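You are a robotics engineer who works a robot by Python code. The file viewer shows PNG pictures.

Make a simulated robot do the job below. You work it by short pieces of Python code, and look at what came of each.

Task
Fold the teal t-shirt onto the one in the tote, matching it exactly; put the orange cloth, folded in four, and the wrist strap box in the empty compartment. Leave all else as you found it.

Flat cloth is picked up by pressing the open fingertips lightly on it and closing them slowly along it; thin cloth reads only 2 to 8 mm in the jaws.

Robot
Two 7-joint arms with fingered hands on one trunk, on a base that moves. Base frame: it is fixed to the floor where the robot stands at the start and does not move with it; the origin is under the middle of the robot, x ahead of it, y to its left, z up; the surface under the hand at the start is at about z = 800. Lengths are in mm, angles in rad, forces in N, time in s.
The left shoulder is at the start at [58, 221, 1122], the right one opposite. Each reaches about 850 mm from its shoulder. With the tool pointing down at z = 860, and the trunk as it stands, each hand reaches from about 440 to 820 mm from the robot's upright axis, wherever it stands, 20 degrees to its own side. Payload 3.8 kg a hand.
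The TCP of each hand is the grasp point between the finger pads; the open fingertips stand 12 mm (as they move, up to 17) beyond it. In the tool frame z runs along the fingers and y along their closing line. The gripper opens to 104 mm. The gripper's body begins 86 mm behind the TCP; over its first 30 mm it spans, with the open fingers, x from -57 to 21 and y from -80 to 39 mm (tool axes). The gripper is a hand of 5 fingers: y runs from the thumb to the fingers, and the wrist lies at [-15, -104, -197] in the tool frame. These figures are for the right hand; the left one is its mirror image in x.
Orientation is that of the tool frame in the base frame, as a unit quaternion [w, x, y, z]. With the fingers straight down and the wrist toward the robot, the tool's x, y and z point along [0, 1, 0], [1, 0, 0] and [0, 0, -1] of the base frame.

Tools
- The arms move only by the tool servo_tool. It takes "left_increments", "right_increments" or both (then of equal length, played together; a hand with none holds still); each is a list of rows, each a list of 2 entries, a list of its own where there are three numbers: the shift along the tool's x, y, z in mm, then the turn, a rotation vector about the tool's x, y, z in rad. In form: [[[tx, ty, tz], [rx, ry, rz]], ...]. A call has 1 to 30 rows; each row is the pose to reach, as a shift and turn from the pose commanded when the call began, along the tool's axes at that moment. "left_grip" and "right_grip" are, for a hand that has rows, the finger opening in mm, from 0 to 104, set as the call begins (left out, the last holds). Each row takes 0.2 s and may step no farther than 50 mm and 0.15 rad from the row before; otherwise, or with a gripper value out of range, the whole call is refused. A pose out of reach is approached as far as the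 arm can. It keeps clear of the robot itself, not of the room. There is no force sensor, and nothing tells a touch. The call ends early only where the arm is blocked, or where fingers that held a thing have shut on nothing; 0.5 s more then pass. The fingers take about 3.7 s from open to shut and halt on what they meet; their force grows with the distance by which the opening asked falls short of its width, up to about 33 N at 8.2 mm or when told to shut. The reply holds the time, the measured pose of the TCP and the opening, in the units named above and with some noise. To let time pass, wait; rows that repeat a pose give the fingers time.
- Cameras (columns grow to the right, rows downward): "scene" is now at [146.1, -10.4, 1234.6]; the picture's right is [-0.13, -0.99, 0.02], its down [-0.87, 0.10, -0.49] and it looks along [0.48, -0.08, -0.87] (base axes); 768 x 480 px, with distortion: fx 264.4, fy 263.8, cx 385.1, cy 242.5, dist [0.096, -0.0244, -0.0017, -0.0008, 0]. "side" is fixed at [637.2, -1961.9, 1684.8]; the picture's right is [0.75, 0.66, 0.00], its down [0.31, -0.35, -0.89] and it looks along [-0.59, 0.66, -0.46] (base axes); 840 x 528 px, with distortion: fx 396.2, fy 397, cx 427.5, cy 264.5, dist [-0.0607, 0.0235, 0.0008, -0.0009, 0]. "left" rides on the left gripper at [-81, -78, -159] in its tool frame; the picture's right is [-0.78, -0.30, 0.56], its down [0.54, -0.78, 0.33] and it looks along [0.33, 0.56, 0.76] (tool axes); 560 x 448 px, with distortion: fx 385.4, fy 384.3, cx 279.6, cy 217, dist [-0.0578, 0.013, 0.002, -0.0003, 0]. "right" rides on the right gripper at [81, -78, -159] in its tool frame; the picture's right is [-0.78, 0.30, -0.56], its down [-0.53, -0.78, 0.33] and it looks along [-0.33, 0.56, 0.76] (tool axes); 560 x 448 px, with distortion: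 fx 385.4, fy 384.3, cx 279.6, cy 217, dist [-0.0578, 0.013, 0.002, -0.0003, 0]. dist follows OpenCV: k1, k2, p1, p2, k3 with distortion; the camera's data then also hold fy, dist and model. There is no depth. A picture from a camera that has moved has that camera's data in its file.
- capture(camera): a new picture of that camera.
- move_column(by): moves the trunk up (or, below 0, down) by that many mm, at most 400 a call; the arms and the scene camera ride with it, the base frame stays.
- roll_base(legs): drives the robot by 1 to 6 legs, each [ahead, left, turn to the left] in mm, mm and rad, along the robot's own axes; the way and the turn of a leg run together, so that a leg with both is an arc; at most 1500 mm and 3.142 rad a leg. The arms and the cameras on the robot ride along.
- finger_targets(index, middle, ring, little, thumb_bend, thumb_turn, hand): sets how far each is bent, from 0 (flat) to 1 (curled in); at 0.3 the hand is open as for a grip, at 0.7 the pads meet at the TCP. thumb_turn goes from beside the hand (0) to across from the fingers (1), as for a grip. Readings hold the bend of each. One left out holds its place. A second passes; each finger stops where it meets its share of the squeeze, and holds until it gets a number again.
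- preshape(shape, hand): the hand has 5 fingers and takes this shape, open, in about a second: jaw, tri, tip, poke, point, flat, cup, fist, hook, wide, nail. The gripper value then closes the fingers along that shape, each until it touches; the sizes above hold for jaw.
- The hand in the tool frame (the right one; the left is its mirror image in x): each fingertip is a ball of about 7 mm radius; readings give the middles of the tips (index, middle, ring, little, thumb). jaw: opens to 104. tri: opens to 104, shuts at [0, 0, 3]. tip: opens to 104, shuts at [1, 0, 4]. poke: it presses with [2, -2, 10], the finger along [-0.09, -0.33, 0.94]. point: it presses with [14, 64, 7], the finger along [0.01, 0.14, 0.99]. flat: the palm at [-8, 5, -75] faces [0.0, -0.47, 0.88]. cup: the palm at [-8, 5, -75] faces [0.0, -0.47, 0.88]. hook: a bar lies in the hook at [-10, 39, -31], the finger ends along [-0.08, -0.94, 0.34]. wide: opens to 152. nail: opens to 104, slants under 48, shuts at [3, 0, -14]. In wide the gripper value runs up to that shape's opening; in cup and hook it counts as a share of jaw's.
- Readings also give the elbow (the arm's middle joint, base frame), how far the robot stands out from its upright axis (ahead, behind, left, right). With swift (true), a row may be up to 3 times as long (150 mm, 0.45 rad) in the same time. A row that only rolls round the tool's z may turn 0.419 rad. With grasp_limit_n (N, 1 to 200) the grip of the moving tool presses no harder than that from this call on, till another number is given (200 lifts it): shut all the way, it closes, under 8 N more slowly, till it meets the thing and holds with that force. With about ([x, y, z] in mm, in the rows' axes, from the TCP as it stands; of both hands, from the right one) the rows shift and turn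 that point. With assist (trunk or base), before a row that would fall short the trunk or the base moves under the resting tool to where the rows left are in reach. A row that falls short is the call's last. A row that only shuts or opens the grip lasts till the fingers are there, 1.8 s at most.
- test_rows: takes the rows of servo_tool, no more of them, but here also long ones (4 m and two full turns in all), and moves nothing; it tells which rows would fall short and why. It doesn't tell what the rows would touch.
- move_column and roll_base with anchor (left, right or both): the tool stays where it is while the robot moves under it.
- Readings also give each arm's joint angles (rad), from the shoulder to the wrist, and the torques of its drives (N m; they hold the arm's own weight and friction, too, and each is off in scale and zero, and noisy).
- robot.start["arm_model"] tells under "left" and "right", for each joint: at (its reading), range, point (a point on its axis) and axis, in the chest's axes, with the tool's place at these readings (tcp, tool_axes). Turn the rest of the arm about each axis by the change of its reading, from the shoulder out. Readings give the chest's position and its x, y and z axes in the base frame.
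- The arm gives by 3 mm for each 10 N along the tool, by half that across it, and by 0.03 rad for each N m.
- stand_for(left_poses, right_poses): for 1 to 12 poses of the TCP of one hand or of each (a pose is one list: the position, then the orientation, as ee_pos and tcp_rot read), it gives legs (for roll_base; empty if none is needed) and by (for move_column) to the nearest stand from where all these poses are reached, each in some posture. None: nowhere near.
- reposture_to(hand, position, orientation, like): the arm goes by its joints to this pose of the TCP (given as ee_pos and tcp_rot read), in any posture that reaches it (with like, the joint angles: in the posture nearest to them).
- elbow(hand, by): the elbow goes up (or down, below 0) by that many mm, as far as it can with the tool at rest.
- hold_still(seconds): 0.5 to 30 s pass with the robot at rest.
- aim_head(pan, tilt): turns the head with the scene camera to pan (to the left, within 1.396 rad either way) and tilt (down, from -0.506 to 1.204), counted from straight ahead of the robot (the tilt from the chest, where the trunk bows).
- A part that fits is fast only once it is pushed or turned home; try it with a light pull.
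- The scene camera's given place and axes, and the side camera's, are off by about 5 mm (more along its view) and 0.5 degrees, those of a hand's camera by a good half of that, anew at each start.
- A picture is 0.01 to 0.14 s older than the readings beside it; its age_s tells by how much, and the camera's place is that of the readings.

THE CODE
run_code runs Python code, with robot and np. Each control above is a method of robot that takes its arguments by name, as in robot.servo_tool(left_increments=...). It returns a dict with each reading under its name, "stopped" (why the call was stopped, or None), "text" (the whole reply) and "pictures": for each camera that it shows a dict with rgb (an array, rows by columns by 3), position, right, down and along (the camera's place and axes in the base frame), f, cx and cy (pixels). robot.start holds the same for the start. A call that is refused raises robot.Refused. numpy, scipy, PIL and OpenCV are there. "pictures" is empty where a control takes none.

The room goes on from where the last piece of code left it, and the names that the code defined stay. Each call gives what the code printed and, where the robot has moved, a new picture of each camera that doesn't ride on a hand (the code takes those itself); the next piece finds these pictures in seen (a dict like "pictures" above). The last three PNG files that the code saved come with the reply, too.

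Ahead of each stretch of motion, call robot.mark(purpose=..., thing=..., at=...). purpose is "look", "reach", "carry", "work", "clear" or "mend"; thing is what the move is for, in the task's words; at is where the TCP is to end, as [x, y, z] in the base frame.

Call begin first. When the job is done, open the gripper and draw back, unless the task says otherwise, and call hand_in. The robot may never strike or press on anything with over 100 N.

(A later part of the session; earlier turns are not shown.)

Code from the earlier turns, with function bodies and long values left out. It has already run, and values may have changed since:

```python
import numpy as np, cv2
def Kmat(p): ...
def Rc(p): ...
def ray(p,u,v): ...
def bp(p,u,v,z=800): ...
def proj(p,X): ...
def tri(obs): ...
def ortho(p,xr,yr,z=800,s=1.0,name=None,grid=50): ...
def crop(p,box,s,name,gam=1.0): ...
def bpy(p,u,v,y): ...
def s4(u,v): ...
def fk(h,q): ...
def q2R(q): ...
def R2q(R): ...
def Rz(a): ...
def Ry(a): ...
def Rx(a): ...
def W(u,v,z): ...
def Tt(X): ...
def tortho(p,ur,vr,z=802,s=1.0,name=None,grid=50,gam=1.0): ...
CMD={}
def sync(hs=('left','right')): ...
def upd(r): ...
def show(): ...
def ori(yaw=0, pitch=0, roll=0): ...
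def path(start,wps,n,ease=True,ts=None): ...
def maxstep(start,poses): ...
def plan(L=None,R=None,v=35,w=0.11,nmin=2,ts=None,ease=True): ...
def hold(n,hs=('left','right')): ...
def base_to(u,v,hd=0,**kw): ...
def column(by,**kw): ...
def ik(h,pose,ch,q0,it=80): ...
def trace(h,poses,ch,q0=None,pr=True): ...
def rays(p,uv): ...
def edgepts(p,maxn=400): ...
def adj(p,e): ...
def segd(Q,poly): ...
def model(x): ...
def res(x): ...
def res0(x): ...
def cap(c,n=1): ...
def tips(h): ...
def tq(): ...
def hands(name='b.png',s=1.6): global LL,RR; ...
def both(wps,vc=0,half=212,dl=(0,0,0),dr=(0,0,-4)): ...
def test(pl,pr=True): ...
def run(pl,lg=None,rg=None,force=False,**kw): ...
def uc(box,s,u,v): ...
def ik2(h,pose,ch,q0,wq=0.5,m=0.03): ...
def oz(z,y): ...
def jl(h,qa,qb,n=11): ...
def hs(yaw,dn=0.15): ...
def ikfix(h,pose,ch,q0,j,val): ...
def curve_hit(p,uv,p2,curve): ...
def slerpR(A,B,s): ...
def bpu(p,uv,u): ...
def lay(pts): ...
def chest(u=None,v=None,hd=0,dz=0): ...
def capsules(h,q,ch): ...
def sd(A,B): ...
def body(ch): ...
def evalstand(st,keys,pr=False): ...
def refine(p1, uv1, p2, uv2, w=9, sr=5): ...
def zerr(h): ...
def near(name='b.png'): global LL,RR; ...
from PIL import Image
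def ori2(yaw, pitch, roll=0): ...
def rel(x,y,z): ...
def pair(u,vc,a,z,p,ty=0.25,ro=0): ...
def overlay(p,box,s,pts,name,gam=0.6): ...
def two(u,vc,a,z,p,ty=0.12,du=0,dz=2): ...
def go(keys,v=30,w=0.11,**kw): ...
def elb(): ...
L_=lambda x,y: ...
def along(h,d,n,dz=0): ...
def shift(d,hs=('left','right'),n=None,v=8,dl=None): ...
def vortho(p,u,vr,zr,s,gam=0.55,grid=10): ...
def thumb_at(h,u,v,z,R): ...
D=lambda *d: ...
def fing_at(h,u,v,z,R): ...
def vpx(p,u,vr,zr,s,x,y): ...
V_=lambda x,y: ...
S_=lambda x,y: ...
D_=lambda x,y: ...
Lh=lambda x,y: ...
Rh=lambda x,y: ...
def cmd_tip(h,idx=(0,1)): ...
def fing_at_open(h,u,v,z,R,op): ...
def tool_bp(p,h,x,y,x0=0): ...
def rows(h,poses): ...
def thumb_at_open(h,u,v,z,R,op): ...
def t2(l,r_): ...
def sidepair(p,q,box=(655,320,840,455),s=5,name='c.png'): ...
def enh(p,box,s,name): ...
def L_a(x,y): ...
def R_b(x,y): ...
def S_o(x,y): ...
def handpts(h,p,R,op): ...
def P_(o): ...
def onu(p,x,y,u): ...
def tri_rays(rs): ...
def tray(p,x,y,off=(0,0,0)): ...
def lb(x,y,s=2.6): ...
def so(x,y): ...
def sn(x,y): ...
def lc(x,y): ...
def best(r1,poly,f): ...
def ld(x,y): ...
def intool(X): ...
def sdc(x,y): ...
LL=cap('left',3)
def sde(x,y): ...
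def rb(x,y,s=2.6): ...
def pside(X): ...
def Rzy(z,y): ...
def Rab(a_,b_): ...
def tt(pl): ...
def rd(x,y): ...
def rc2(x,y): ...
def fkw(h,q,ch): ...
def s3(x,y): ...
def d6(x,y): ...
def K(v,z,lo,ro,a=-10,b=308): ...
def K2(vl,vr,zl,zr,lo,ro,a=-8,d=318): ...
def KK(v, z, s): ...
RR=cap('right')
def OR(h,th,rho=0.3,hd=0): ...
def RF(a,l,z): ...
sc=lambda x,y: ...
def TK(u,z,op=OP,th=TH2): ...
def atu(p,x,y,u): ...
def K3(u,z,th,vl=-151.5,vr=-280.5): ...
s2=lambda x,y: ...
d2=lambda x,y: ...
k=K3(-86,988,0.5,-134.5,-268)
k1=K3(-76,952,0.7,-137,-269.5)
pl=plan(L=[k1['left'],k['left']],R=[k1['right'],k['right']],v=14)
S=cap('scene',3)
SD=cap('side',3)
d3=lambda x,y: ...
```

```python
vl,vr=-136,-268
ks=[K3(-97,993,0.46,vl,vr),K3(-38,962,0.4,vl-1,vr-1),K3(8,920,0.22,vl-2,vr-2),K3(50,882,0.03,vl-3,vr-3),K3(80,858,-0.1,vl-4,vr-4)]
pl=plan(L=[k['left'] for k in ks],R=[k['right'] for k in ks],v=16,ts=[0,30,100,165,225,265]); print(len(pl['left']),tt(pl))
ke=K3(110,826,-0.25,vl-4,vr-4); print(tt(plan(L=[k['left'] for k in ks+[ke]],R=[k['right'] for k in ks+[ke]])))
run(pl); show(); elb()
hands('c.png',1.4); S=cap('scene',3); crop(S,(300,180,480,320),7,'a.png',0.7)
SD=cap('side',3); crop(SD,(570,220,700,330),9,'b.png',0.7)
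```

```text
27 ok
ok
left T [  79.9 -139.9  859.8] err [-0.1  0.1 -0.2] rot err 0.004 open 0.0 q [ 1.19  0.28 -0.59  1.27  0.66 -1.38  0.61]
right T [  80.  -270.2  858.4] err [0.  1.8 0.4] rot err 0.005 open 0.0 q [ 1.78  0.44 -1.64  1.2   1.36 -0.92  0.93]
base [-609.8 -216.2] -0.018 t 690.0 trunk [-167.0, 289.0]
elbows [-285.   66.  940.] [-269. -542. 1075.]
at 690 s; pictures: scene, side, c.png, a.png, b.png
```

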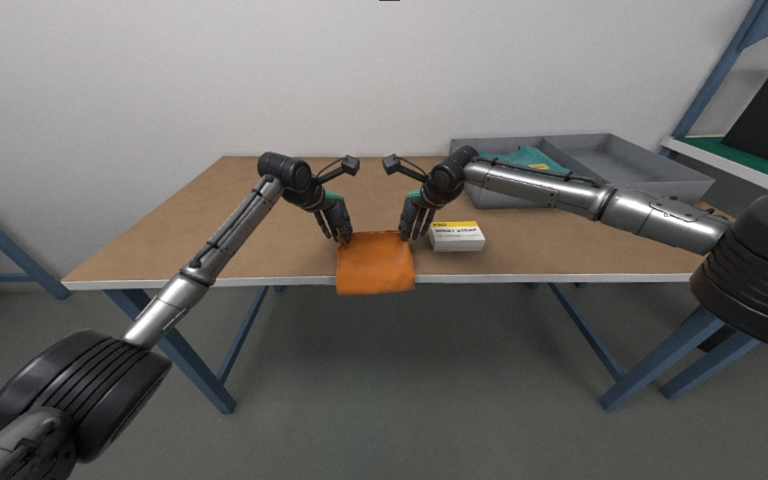

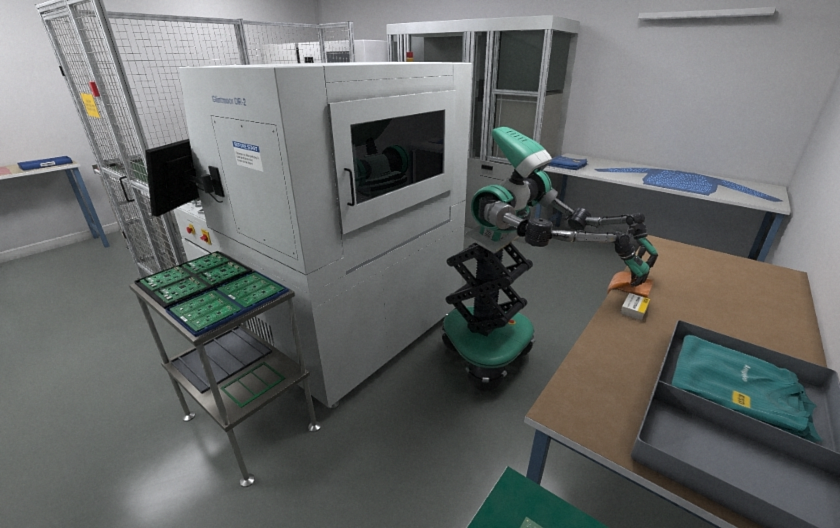

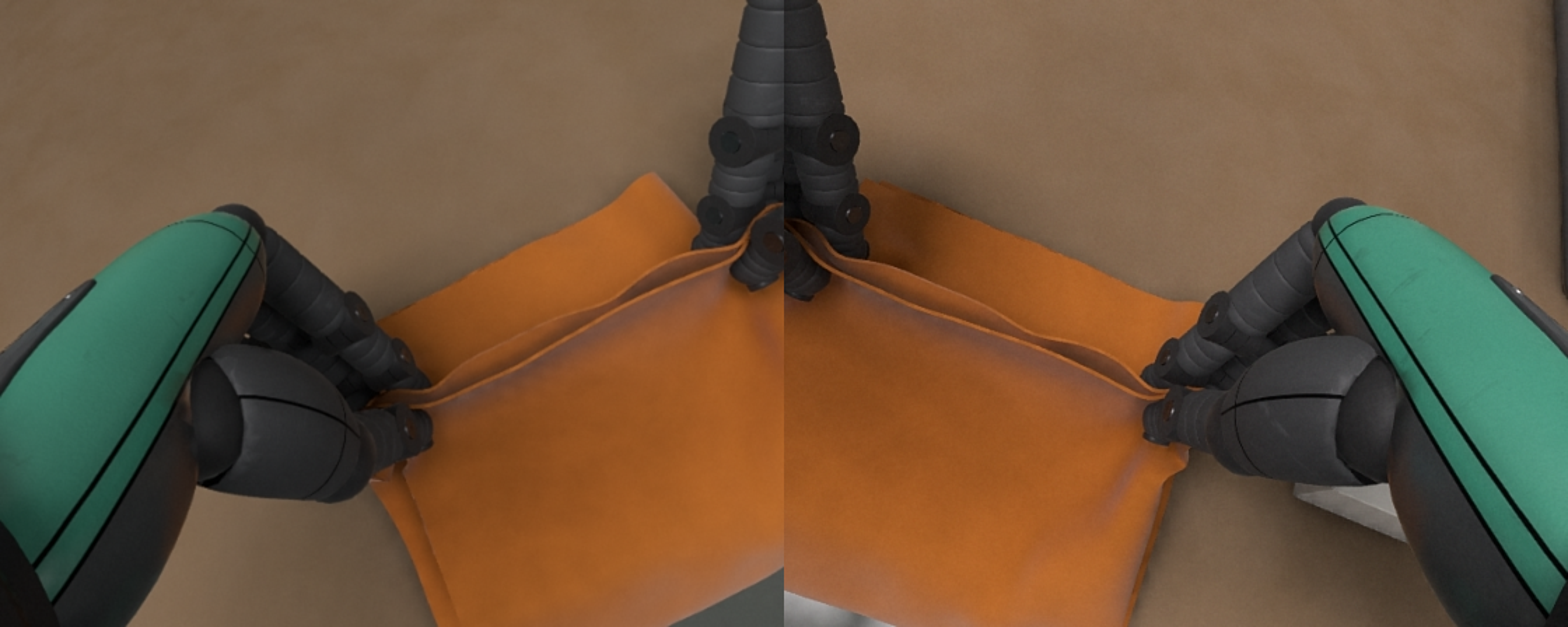

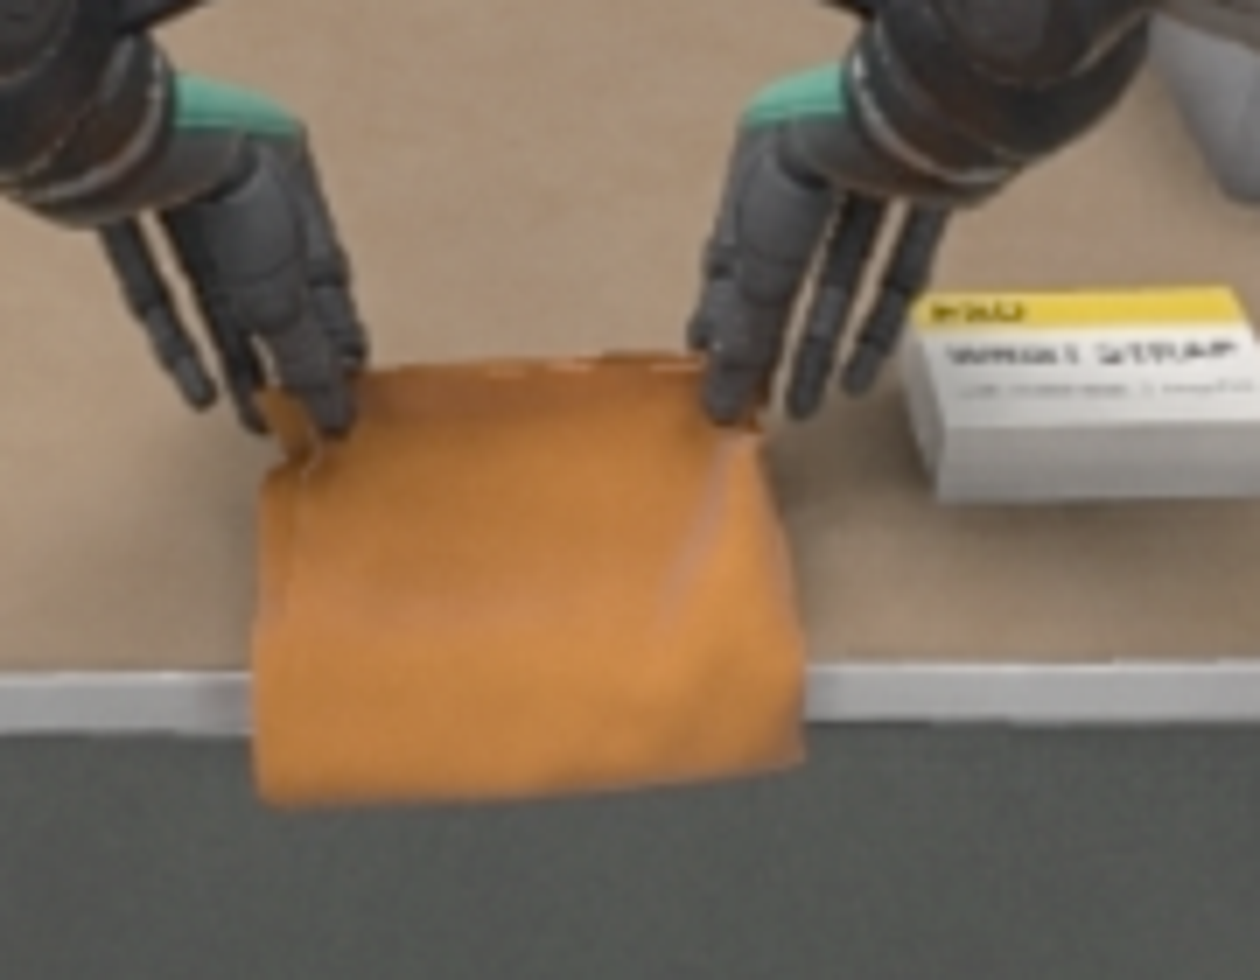

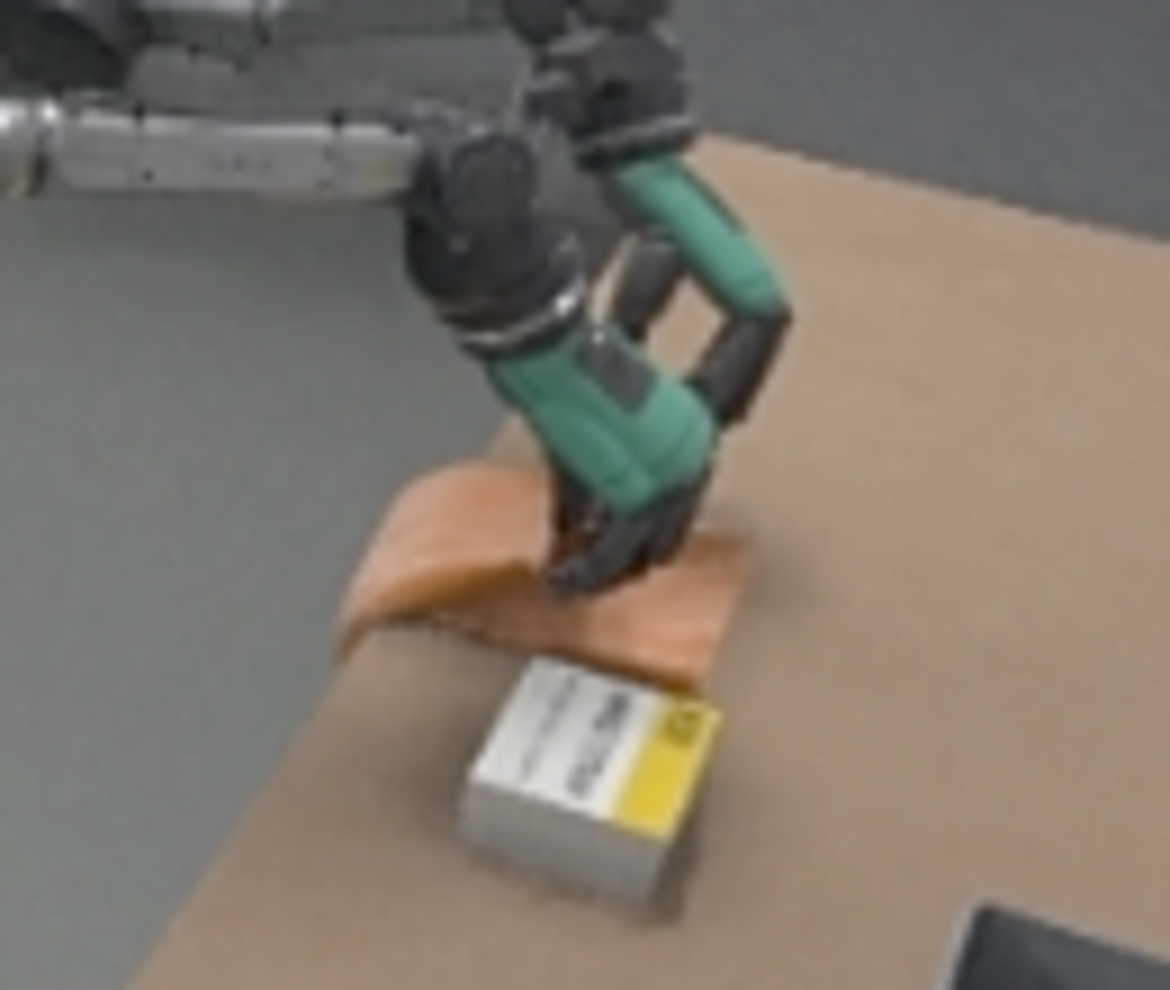

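```python
a=tortho(LL,(-40,200),(-340,-80),z=810,s=3,gam=0.7,grid=20); b=tortho(RR,(-40,200),(-340,-80),z=808,s=3,gam=0.7,grid=20); Image.fromarray(np.hstack([a,b])).save('c.png')
s4=lambda x,y:(300+x/7-0.43,180+y/7-0.43)
print('far fold corner',tri_rays([tray(LL,654/1.4,173/1.4),tray(RR,(1205-784)/1.4,303/1.4)]))
print('loop right',tri_rays([tray(S,*s4(803,760)),tray(SD,*d2(338,655))]))
print('held edge',tri_rays([tray(LL,640/1.4,300/1.4),tray(RR,(1060-784)/1.4,357/1.4)]))
```

```text
far fold corner (array([ 136.8, -274.2,  831.8]), [1.4, 1.4])
loop right (array([ -13.2, -289.2,  776.5]), [3.3, 3.3])
held edge (array([  77.9, -229.1,  860. ]), [1.4, 1.4])
at 690 s; pictures: c.png
```

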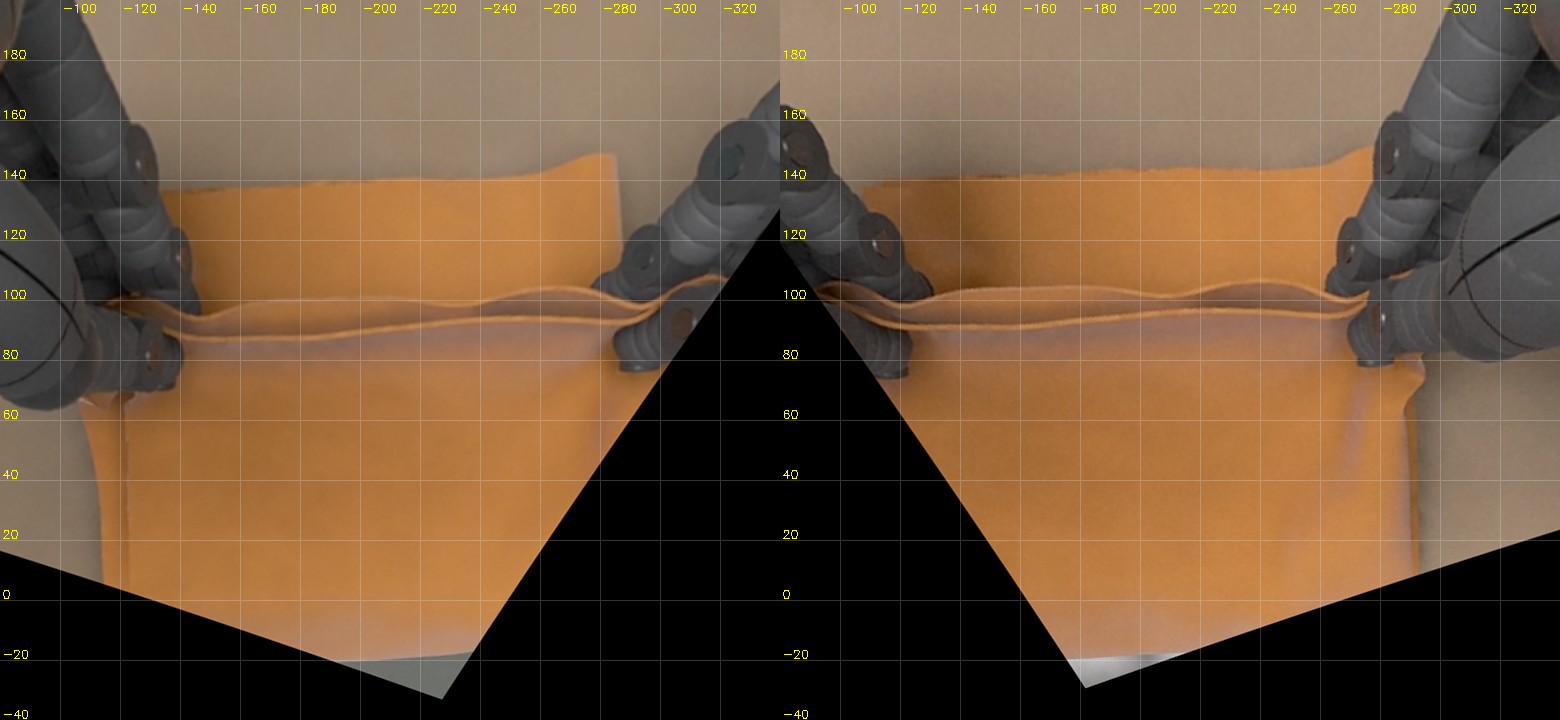

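```python
def K4(ul,ur,z,th,vl,vr): return {'left':(W(ul,vl,z+2),OR('left',th)),'right':(W(ur,vr,z),OR('right',th))}
ks=[K4(108,111,845,-0.2,-137,-269),K4(125,130,829,-0.27,-136,-267.5)]
pl=plan(L=[k['left'] for k in ks],R=[k['right'] for k in ks],v=11); print(len(pl['left']),tt(pl))
run(pl); show(); elb()
hands('b.png',1.4); S=cap('scene',3); crop(S,(300,180,480,320),7,'a.png',0.7)
a=tortho(LL,(-40,200),(-340,-80),z=812,s=3,gam=0.7,grid=20); b=tortho(RR,(-40,200),(-340,-80),z=810,s=3,gam=0.7,grid=20); Image.fromarray(np.hstack([a,b])).save('c.png')
```

```text
7 right hand would fall short: row 6, 7 (row 6: the arm is stretched; short by 4.0 mm and 0.017 rad; the last pose is in reach with 
test(7 rows): ['right hand would fall short: row 6, 7 (row 6: the arm is stretched; short by 4.0 mm and 0.017 rad; the last pose is in reach with the trunk moved by -150.0 mm; with assist the robot looks for a place from which the rows are in reach)']
Traceback (most recent call last):
  File "code223", line 4, in <module>
    run(pl); show(); elb()
    ~~~^^^^
  File "code15", line 13, in run
    test(pl); raise RuntimeError('not in reach, nothing moved')
              ^^^^^^^^^^^^^^^^^^^^^^^^^^^^^^^^^^^^^^^^^^^^^^^^^
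RuntimeError: not in reach, nothing moved
at 690 s; pictures: scene, side
```

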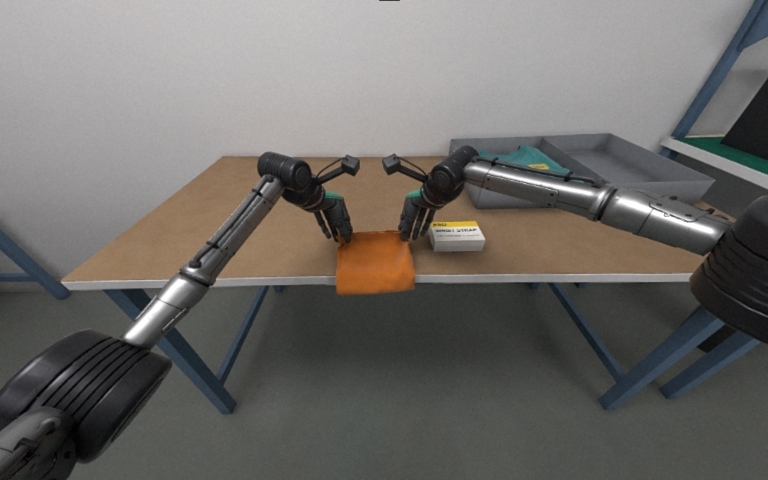

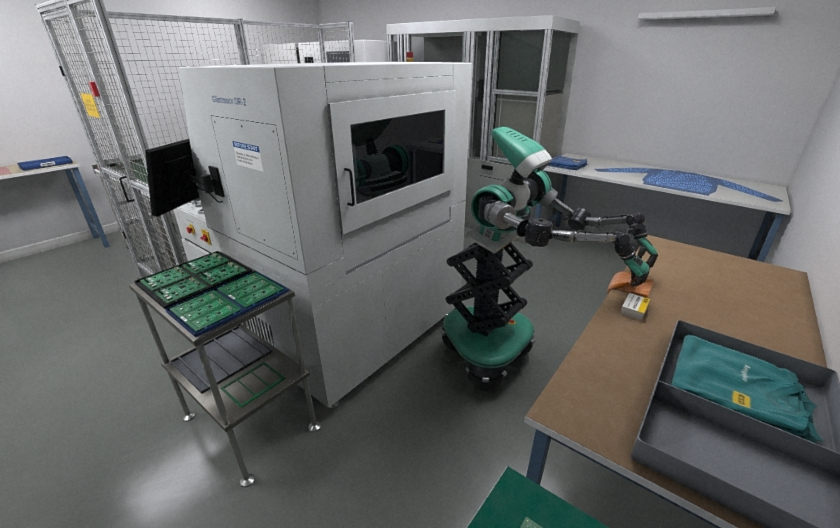

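```python
ks=[K4(107,110,845,-0.15,-137,-269),K4(122,127,829,-0.18,-136,-267.5)]
pl=plan(L=[k['left'] for k in ks],R=[k['right'] for k in ks],v=11); print(len(pl['left']),tt(pl))
run(pl); show(); elb()
hands('b.png',1.4); S=cap('scene',3); crop(S,(300,180,480,320),7,'a.png',0.7)
a=tortho(LL,(-40,200),(-340,-80),z=812,s=3,gam=0.7,grid=20); b=tortho(RR,(-40,200),(-340,-80),z=810,s=3,gam=0.7,grid=20); Image.fromarray(np.hstack([a,b])).save('c.png')
```

```text
7 ok
left T [ 122.3 -135.7  830.3] err [ 0.3  0.3 -0.7] rot err 0.006 open 0.0 q [ 1.35  0.15 -0.6   0.82  0.68 -1.26  0.46]
right T [ 126.6 -265.8  828.9] err [-0.4  1.7 -0.1] rot err 0.004 open 0.0 q [ 1.69  0.13 -1.54  0.58  1.52 -0.97  0.56]
base [-609.8 -216.2] -0.018 t 691.9 trunk [-167.0, 289.0]
elbows [-262.   26.  979.] [-251. -451. 1054.]
at 692 s; pictures: scene, side, b.png, a.png, c.png
```

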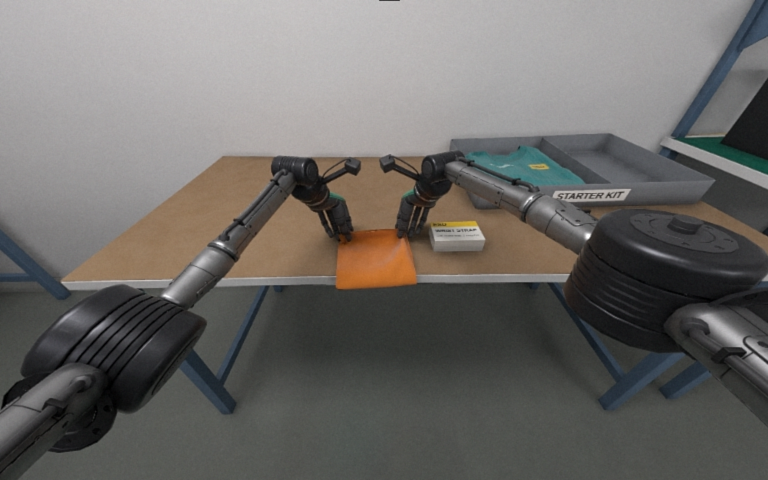

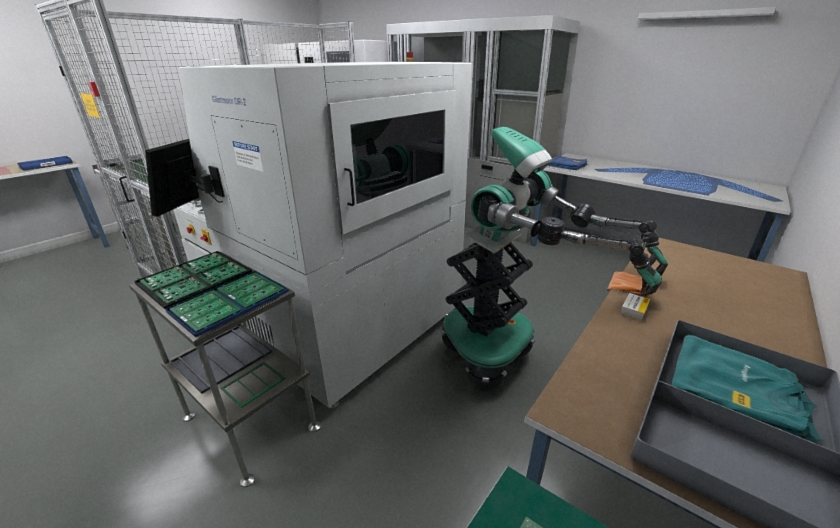

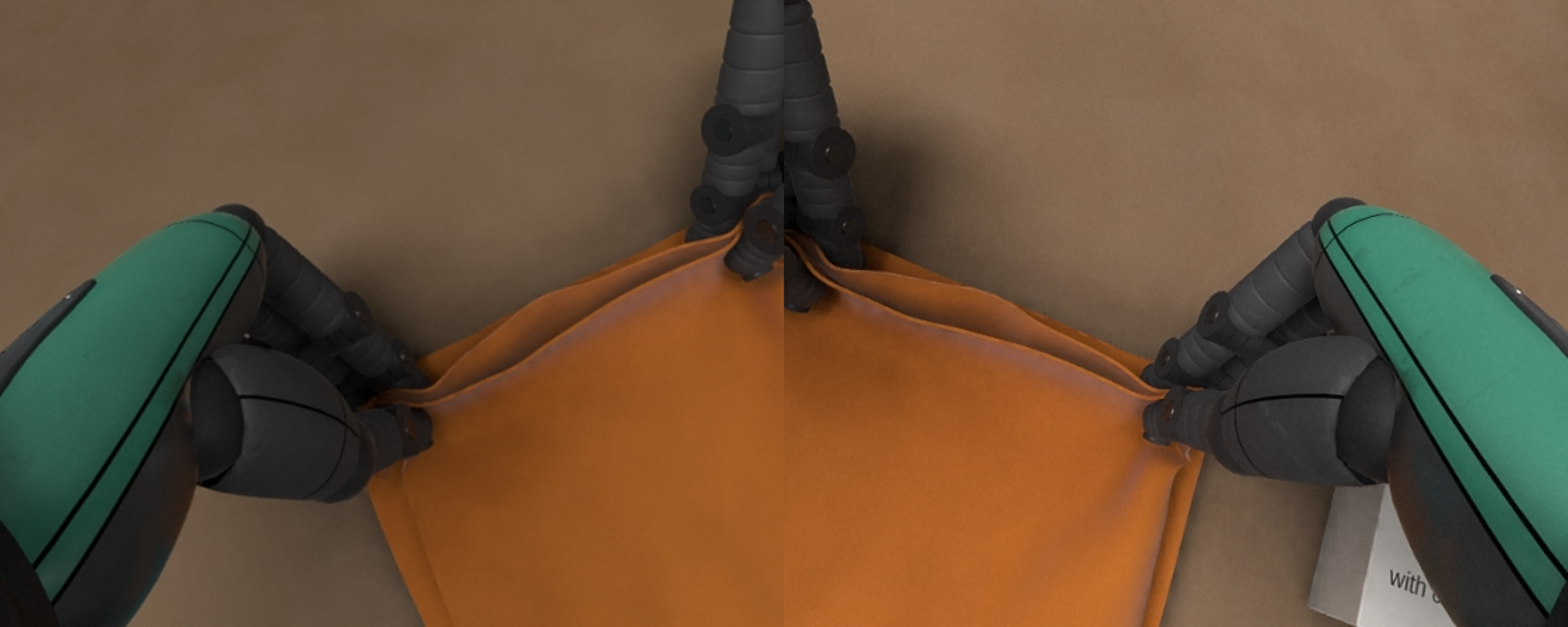

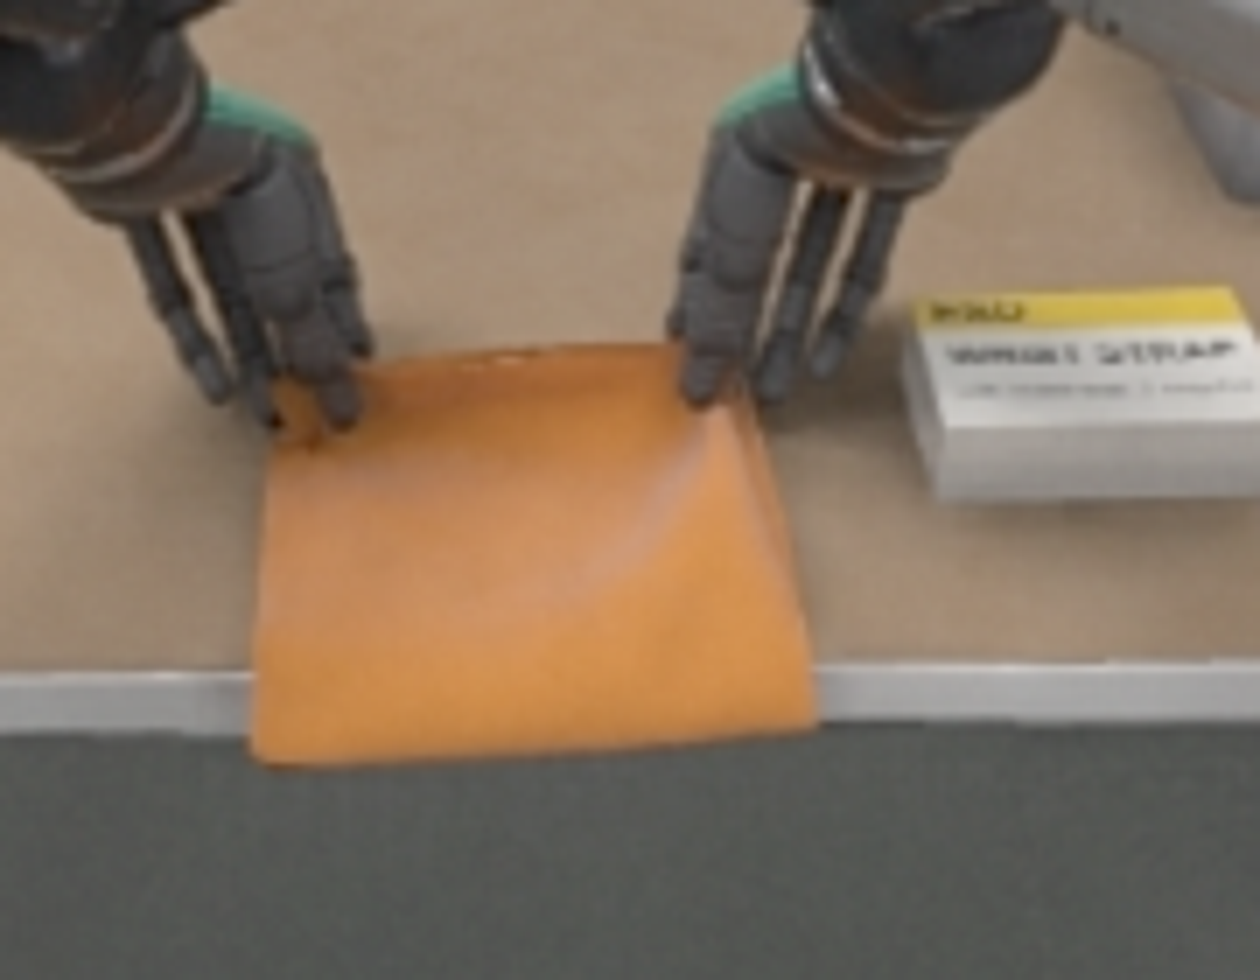

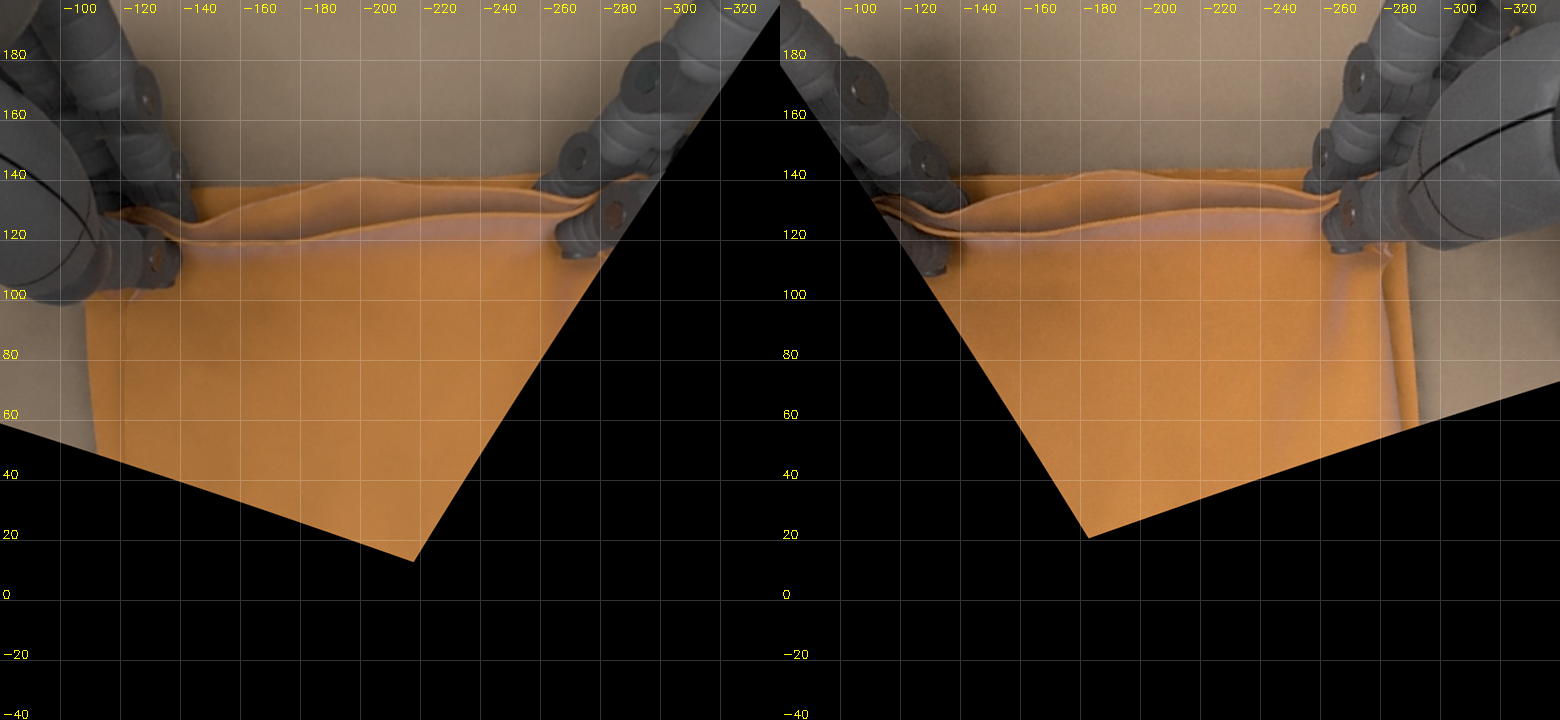

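```python
robot.mark(purpose='clear',thing='orange cloth',at=W(122,-272,885).round().tolist())
pl={}
for h in('left','right'):
    p,R=CMD[h]; sg=1 if h=='left' else -1
    pl[h]=[(p+D(0,-min(i+1,2)*1.5,-min(i+1,2)*0.5),R) for i in range(5)]+[(p+D(a,-3+sg*c,b),slerpR(R,OR(h,0.0),s)) for a,b,c,s in((0,5,0,0),(1,14,0,0.1),(1,28,1,0.3),(0,42,3,0.6),(-2,52,5,0.85),(-3,56,6,1))]
print(tt(pl)); run(pl,lg=28,rg=28); show(); elb()
hands('b.png',1.4); S=cap('scene',3); crop(S,(300,180,480,320),7,'a.png',0.7)
a=tortho(LL,(-40,200),(-340,-80),z=814,s=3,gam=0.7,grid=20); b=tortho(RR,(-40,200),(-340,-80),z=812,s=3,gam=0.7,grid=20); Image.fromarray(np.hstack([a,b])).save('c.png')
```

```text
ok
left T [ 119.1 -133.1  886.7] err [ 0.1 -0.1 -0.3] rot err 0.003 open 28.9 q [ 1.27  0.25 -0.58  1.14  0.63 -1.28  0.55]
right T [ 124.5 -275.   885. ] err [0.5 1.5 0. ] rot err 0.004 open 30.0 q [ 1.79  0.36 -1.62  1.02  1.37 -0.86  0.83]
base [-609.8 -216.2] -0.018 t 694.6 trunk [-167.0, 289.0]
elbows [-274.   56.  960.] [-261. -519. 1082.]
at 695 s; pictures: scene, side, b.png, a.png, c.png
```

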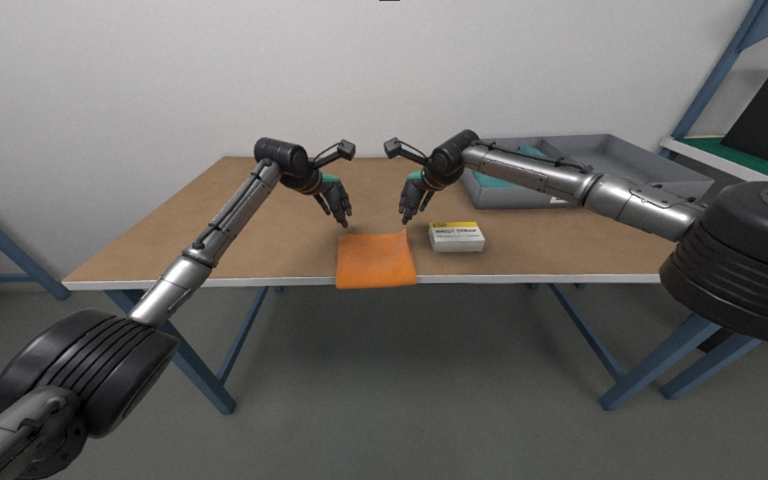

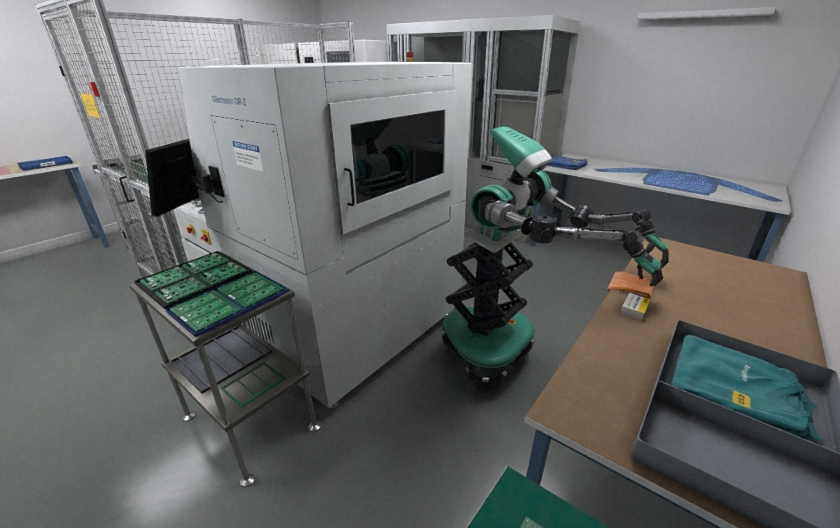

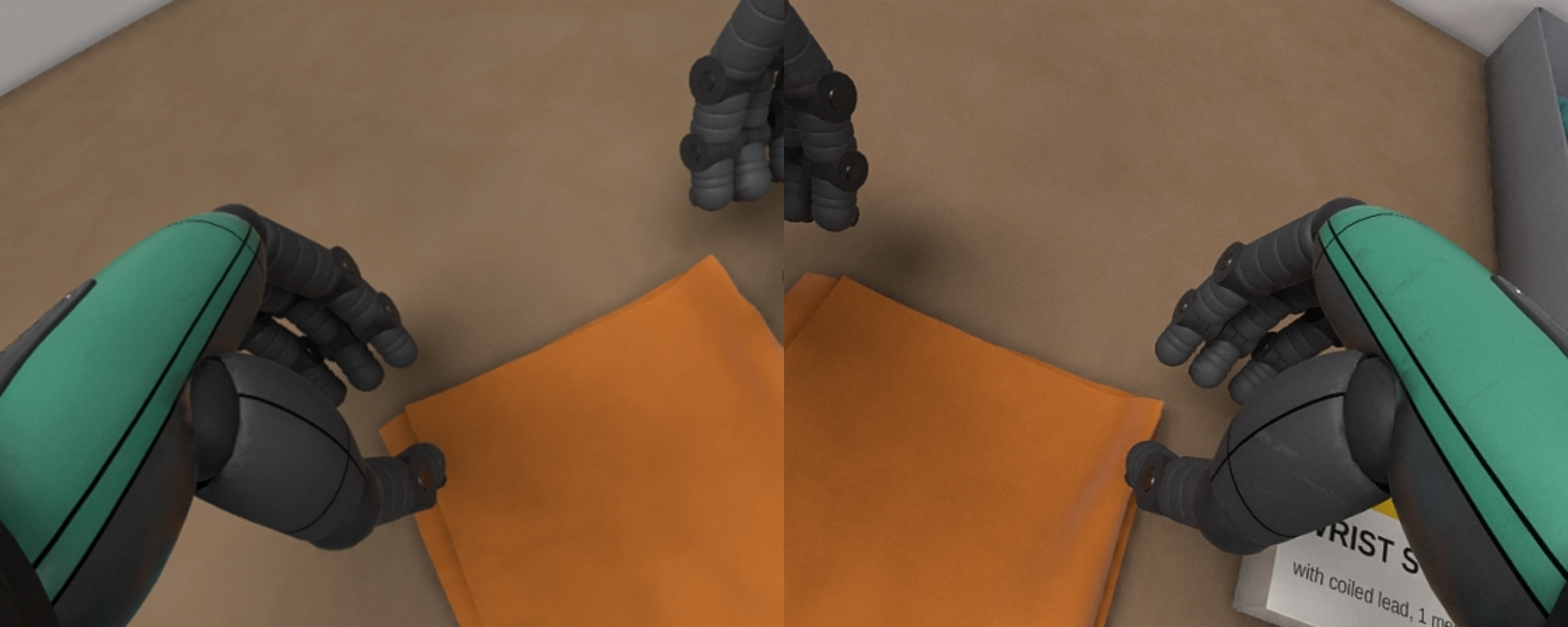

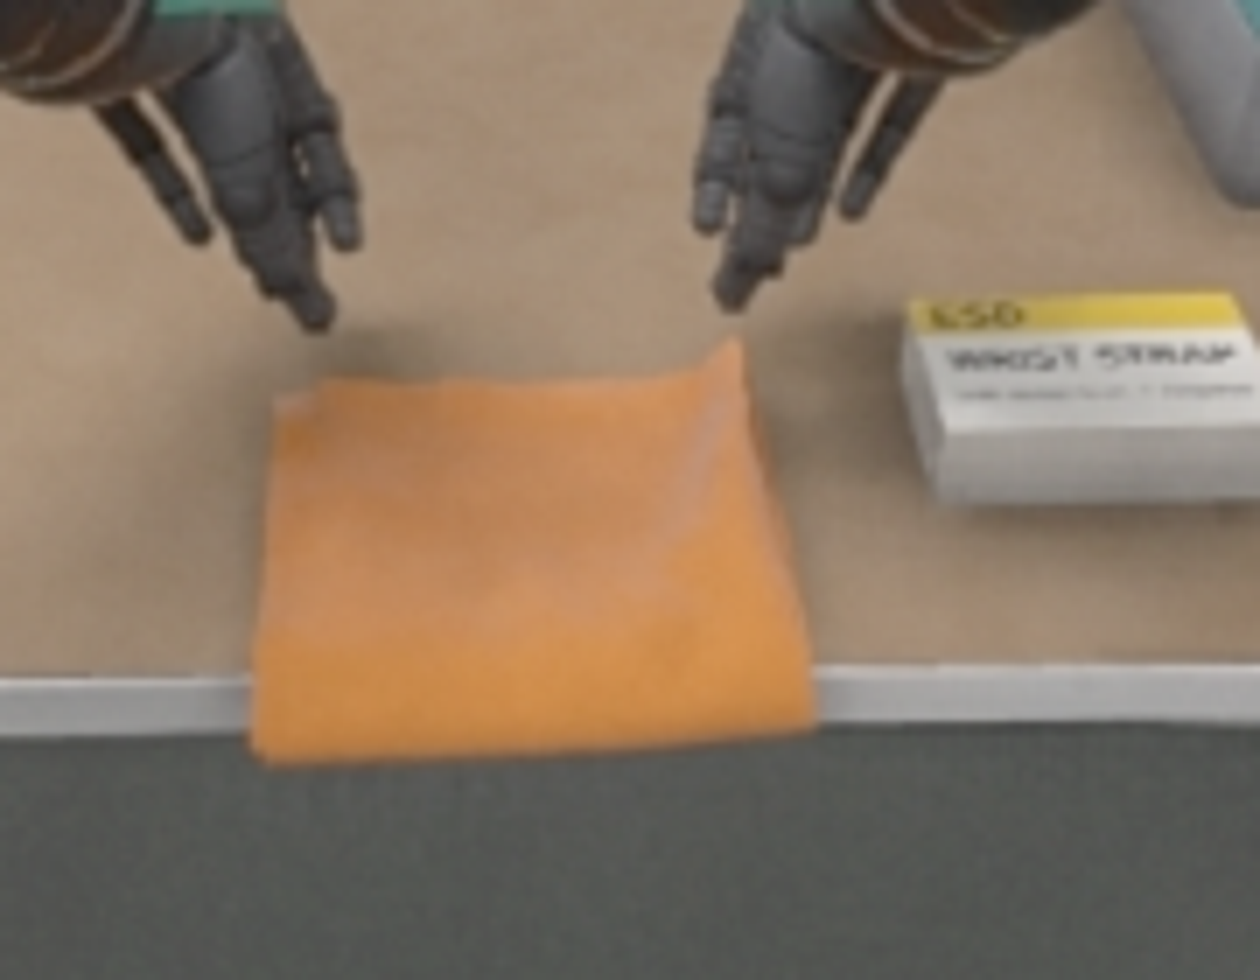

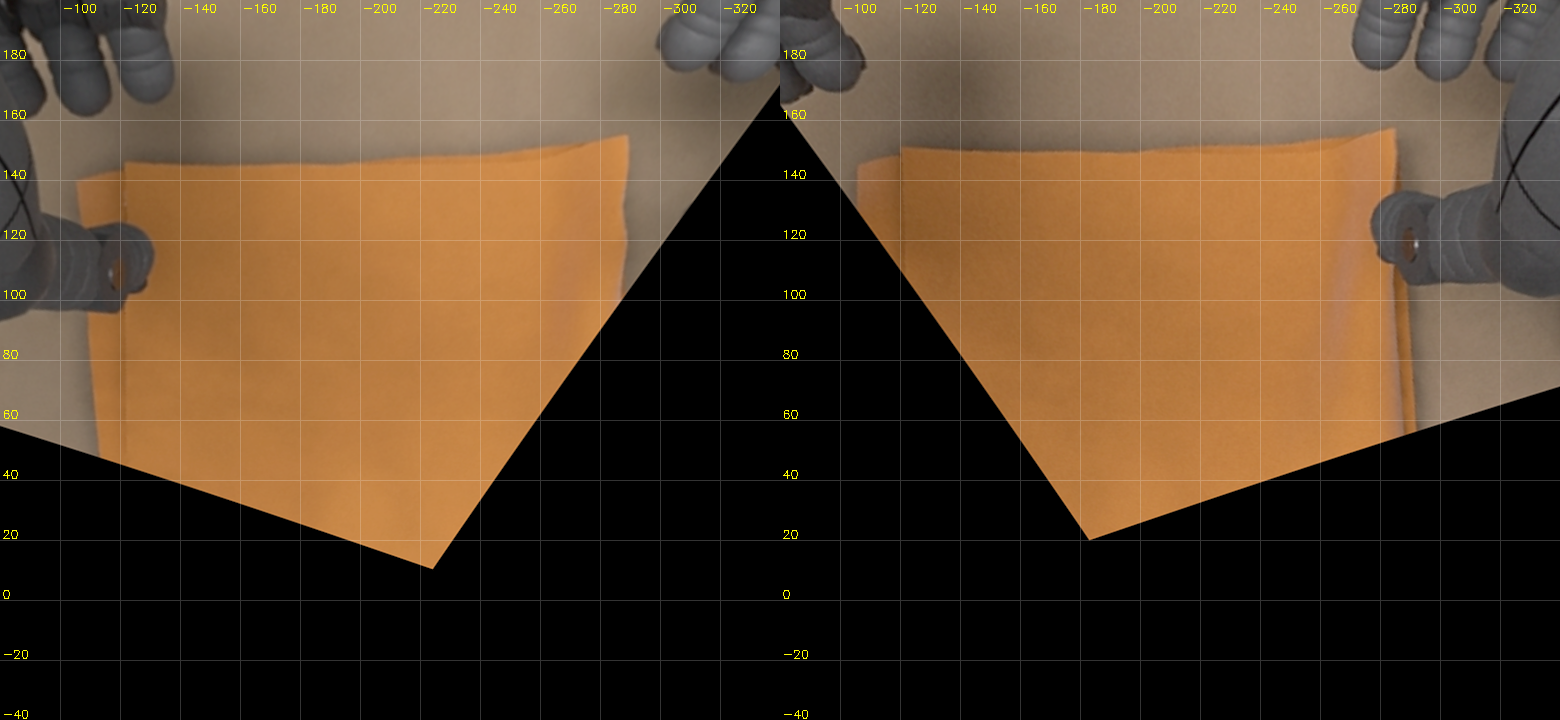

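```python
SD=cap('side',3); S=cap('scene',4)
crop(S,(430,60,768,260),4.5,'a.png',0.7)
_=tortho(SD,(200,760),(-1180,-440),z=878,s=1.8,name='b.png',gam=0.7,grid=50)
for z in(800,850,900,950):
    X=bp(SD,508,468,z); Xf=bp(S,664,141,z); print(z,Tt(X).round(),Tt(Xf).round(),Tt(bp(S,767,181,z)).round(),Tt(bp(SD,603,527,z)).round())
```

```text
800 [   43. -1323.   800.] [  828. -1465.   800.] [  422. -1468.   800.] [  275. -1325.   800.]
850 [   56. -1357.   850.] [  682. -1320.   850.] [  324. -1323.   850.] [  274. -1359.   850.]
900 [   68. -1391.   900.] [  535. -1175.   900.] [  225. -1177.   900.] [  273. -1393.   900.]
950 [   81. -1426.   950.] [  389. -1030.   950.] [  126. -1032.   950.] [  273. -1427.   950.]
at 695 s; pictures: a.png, b.png
```

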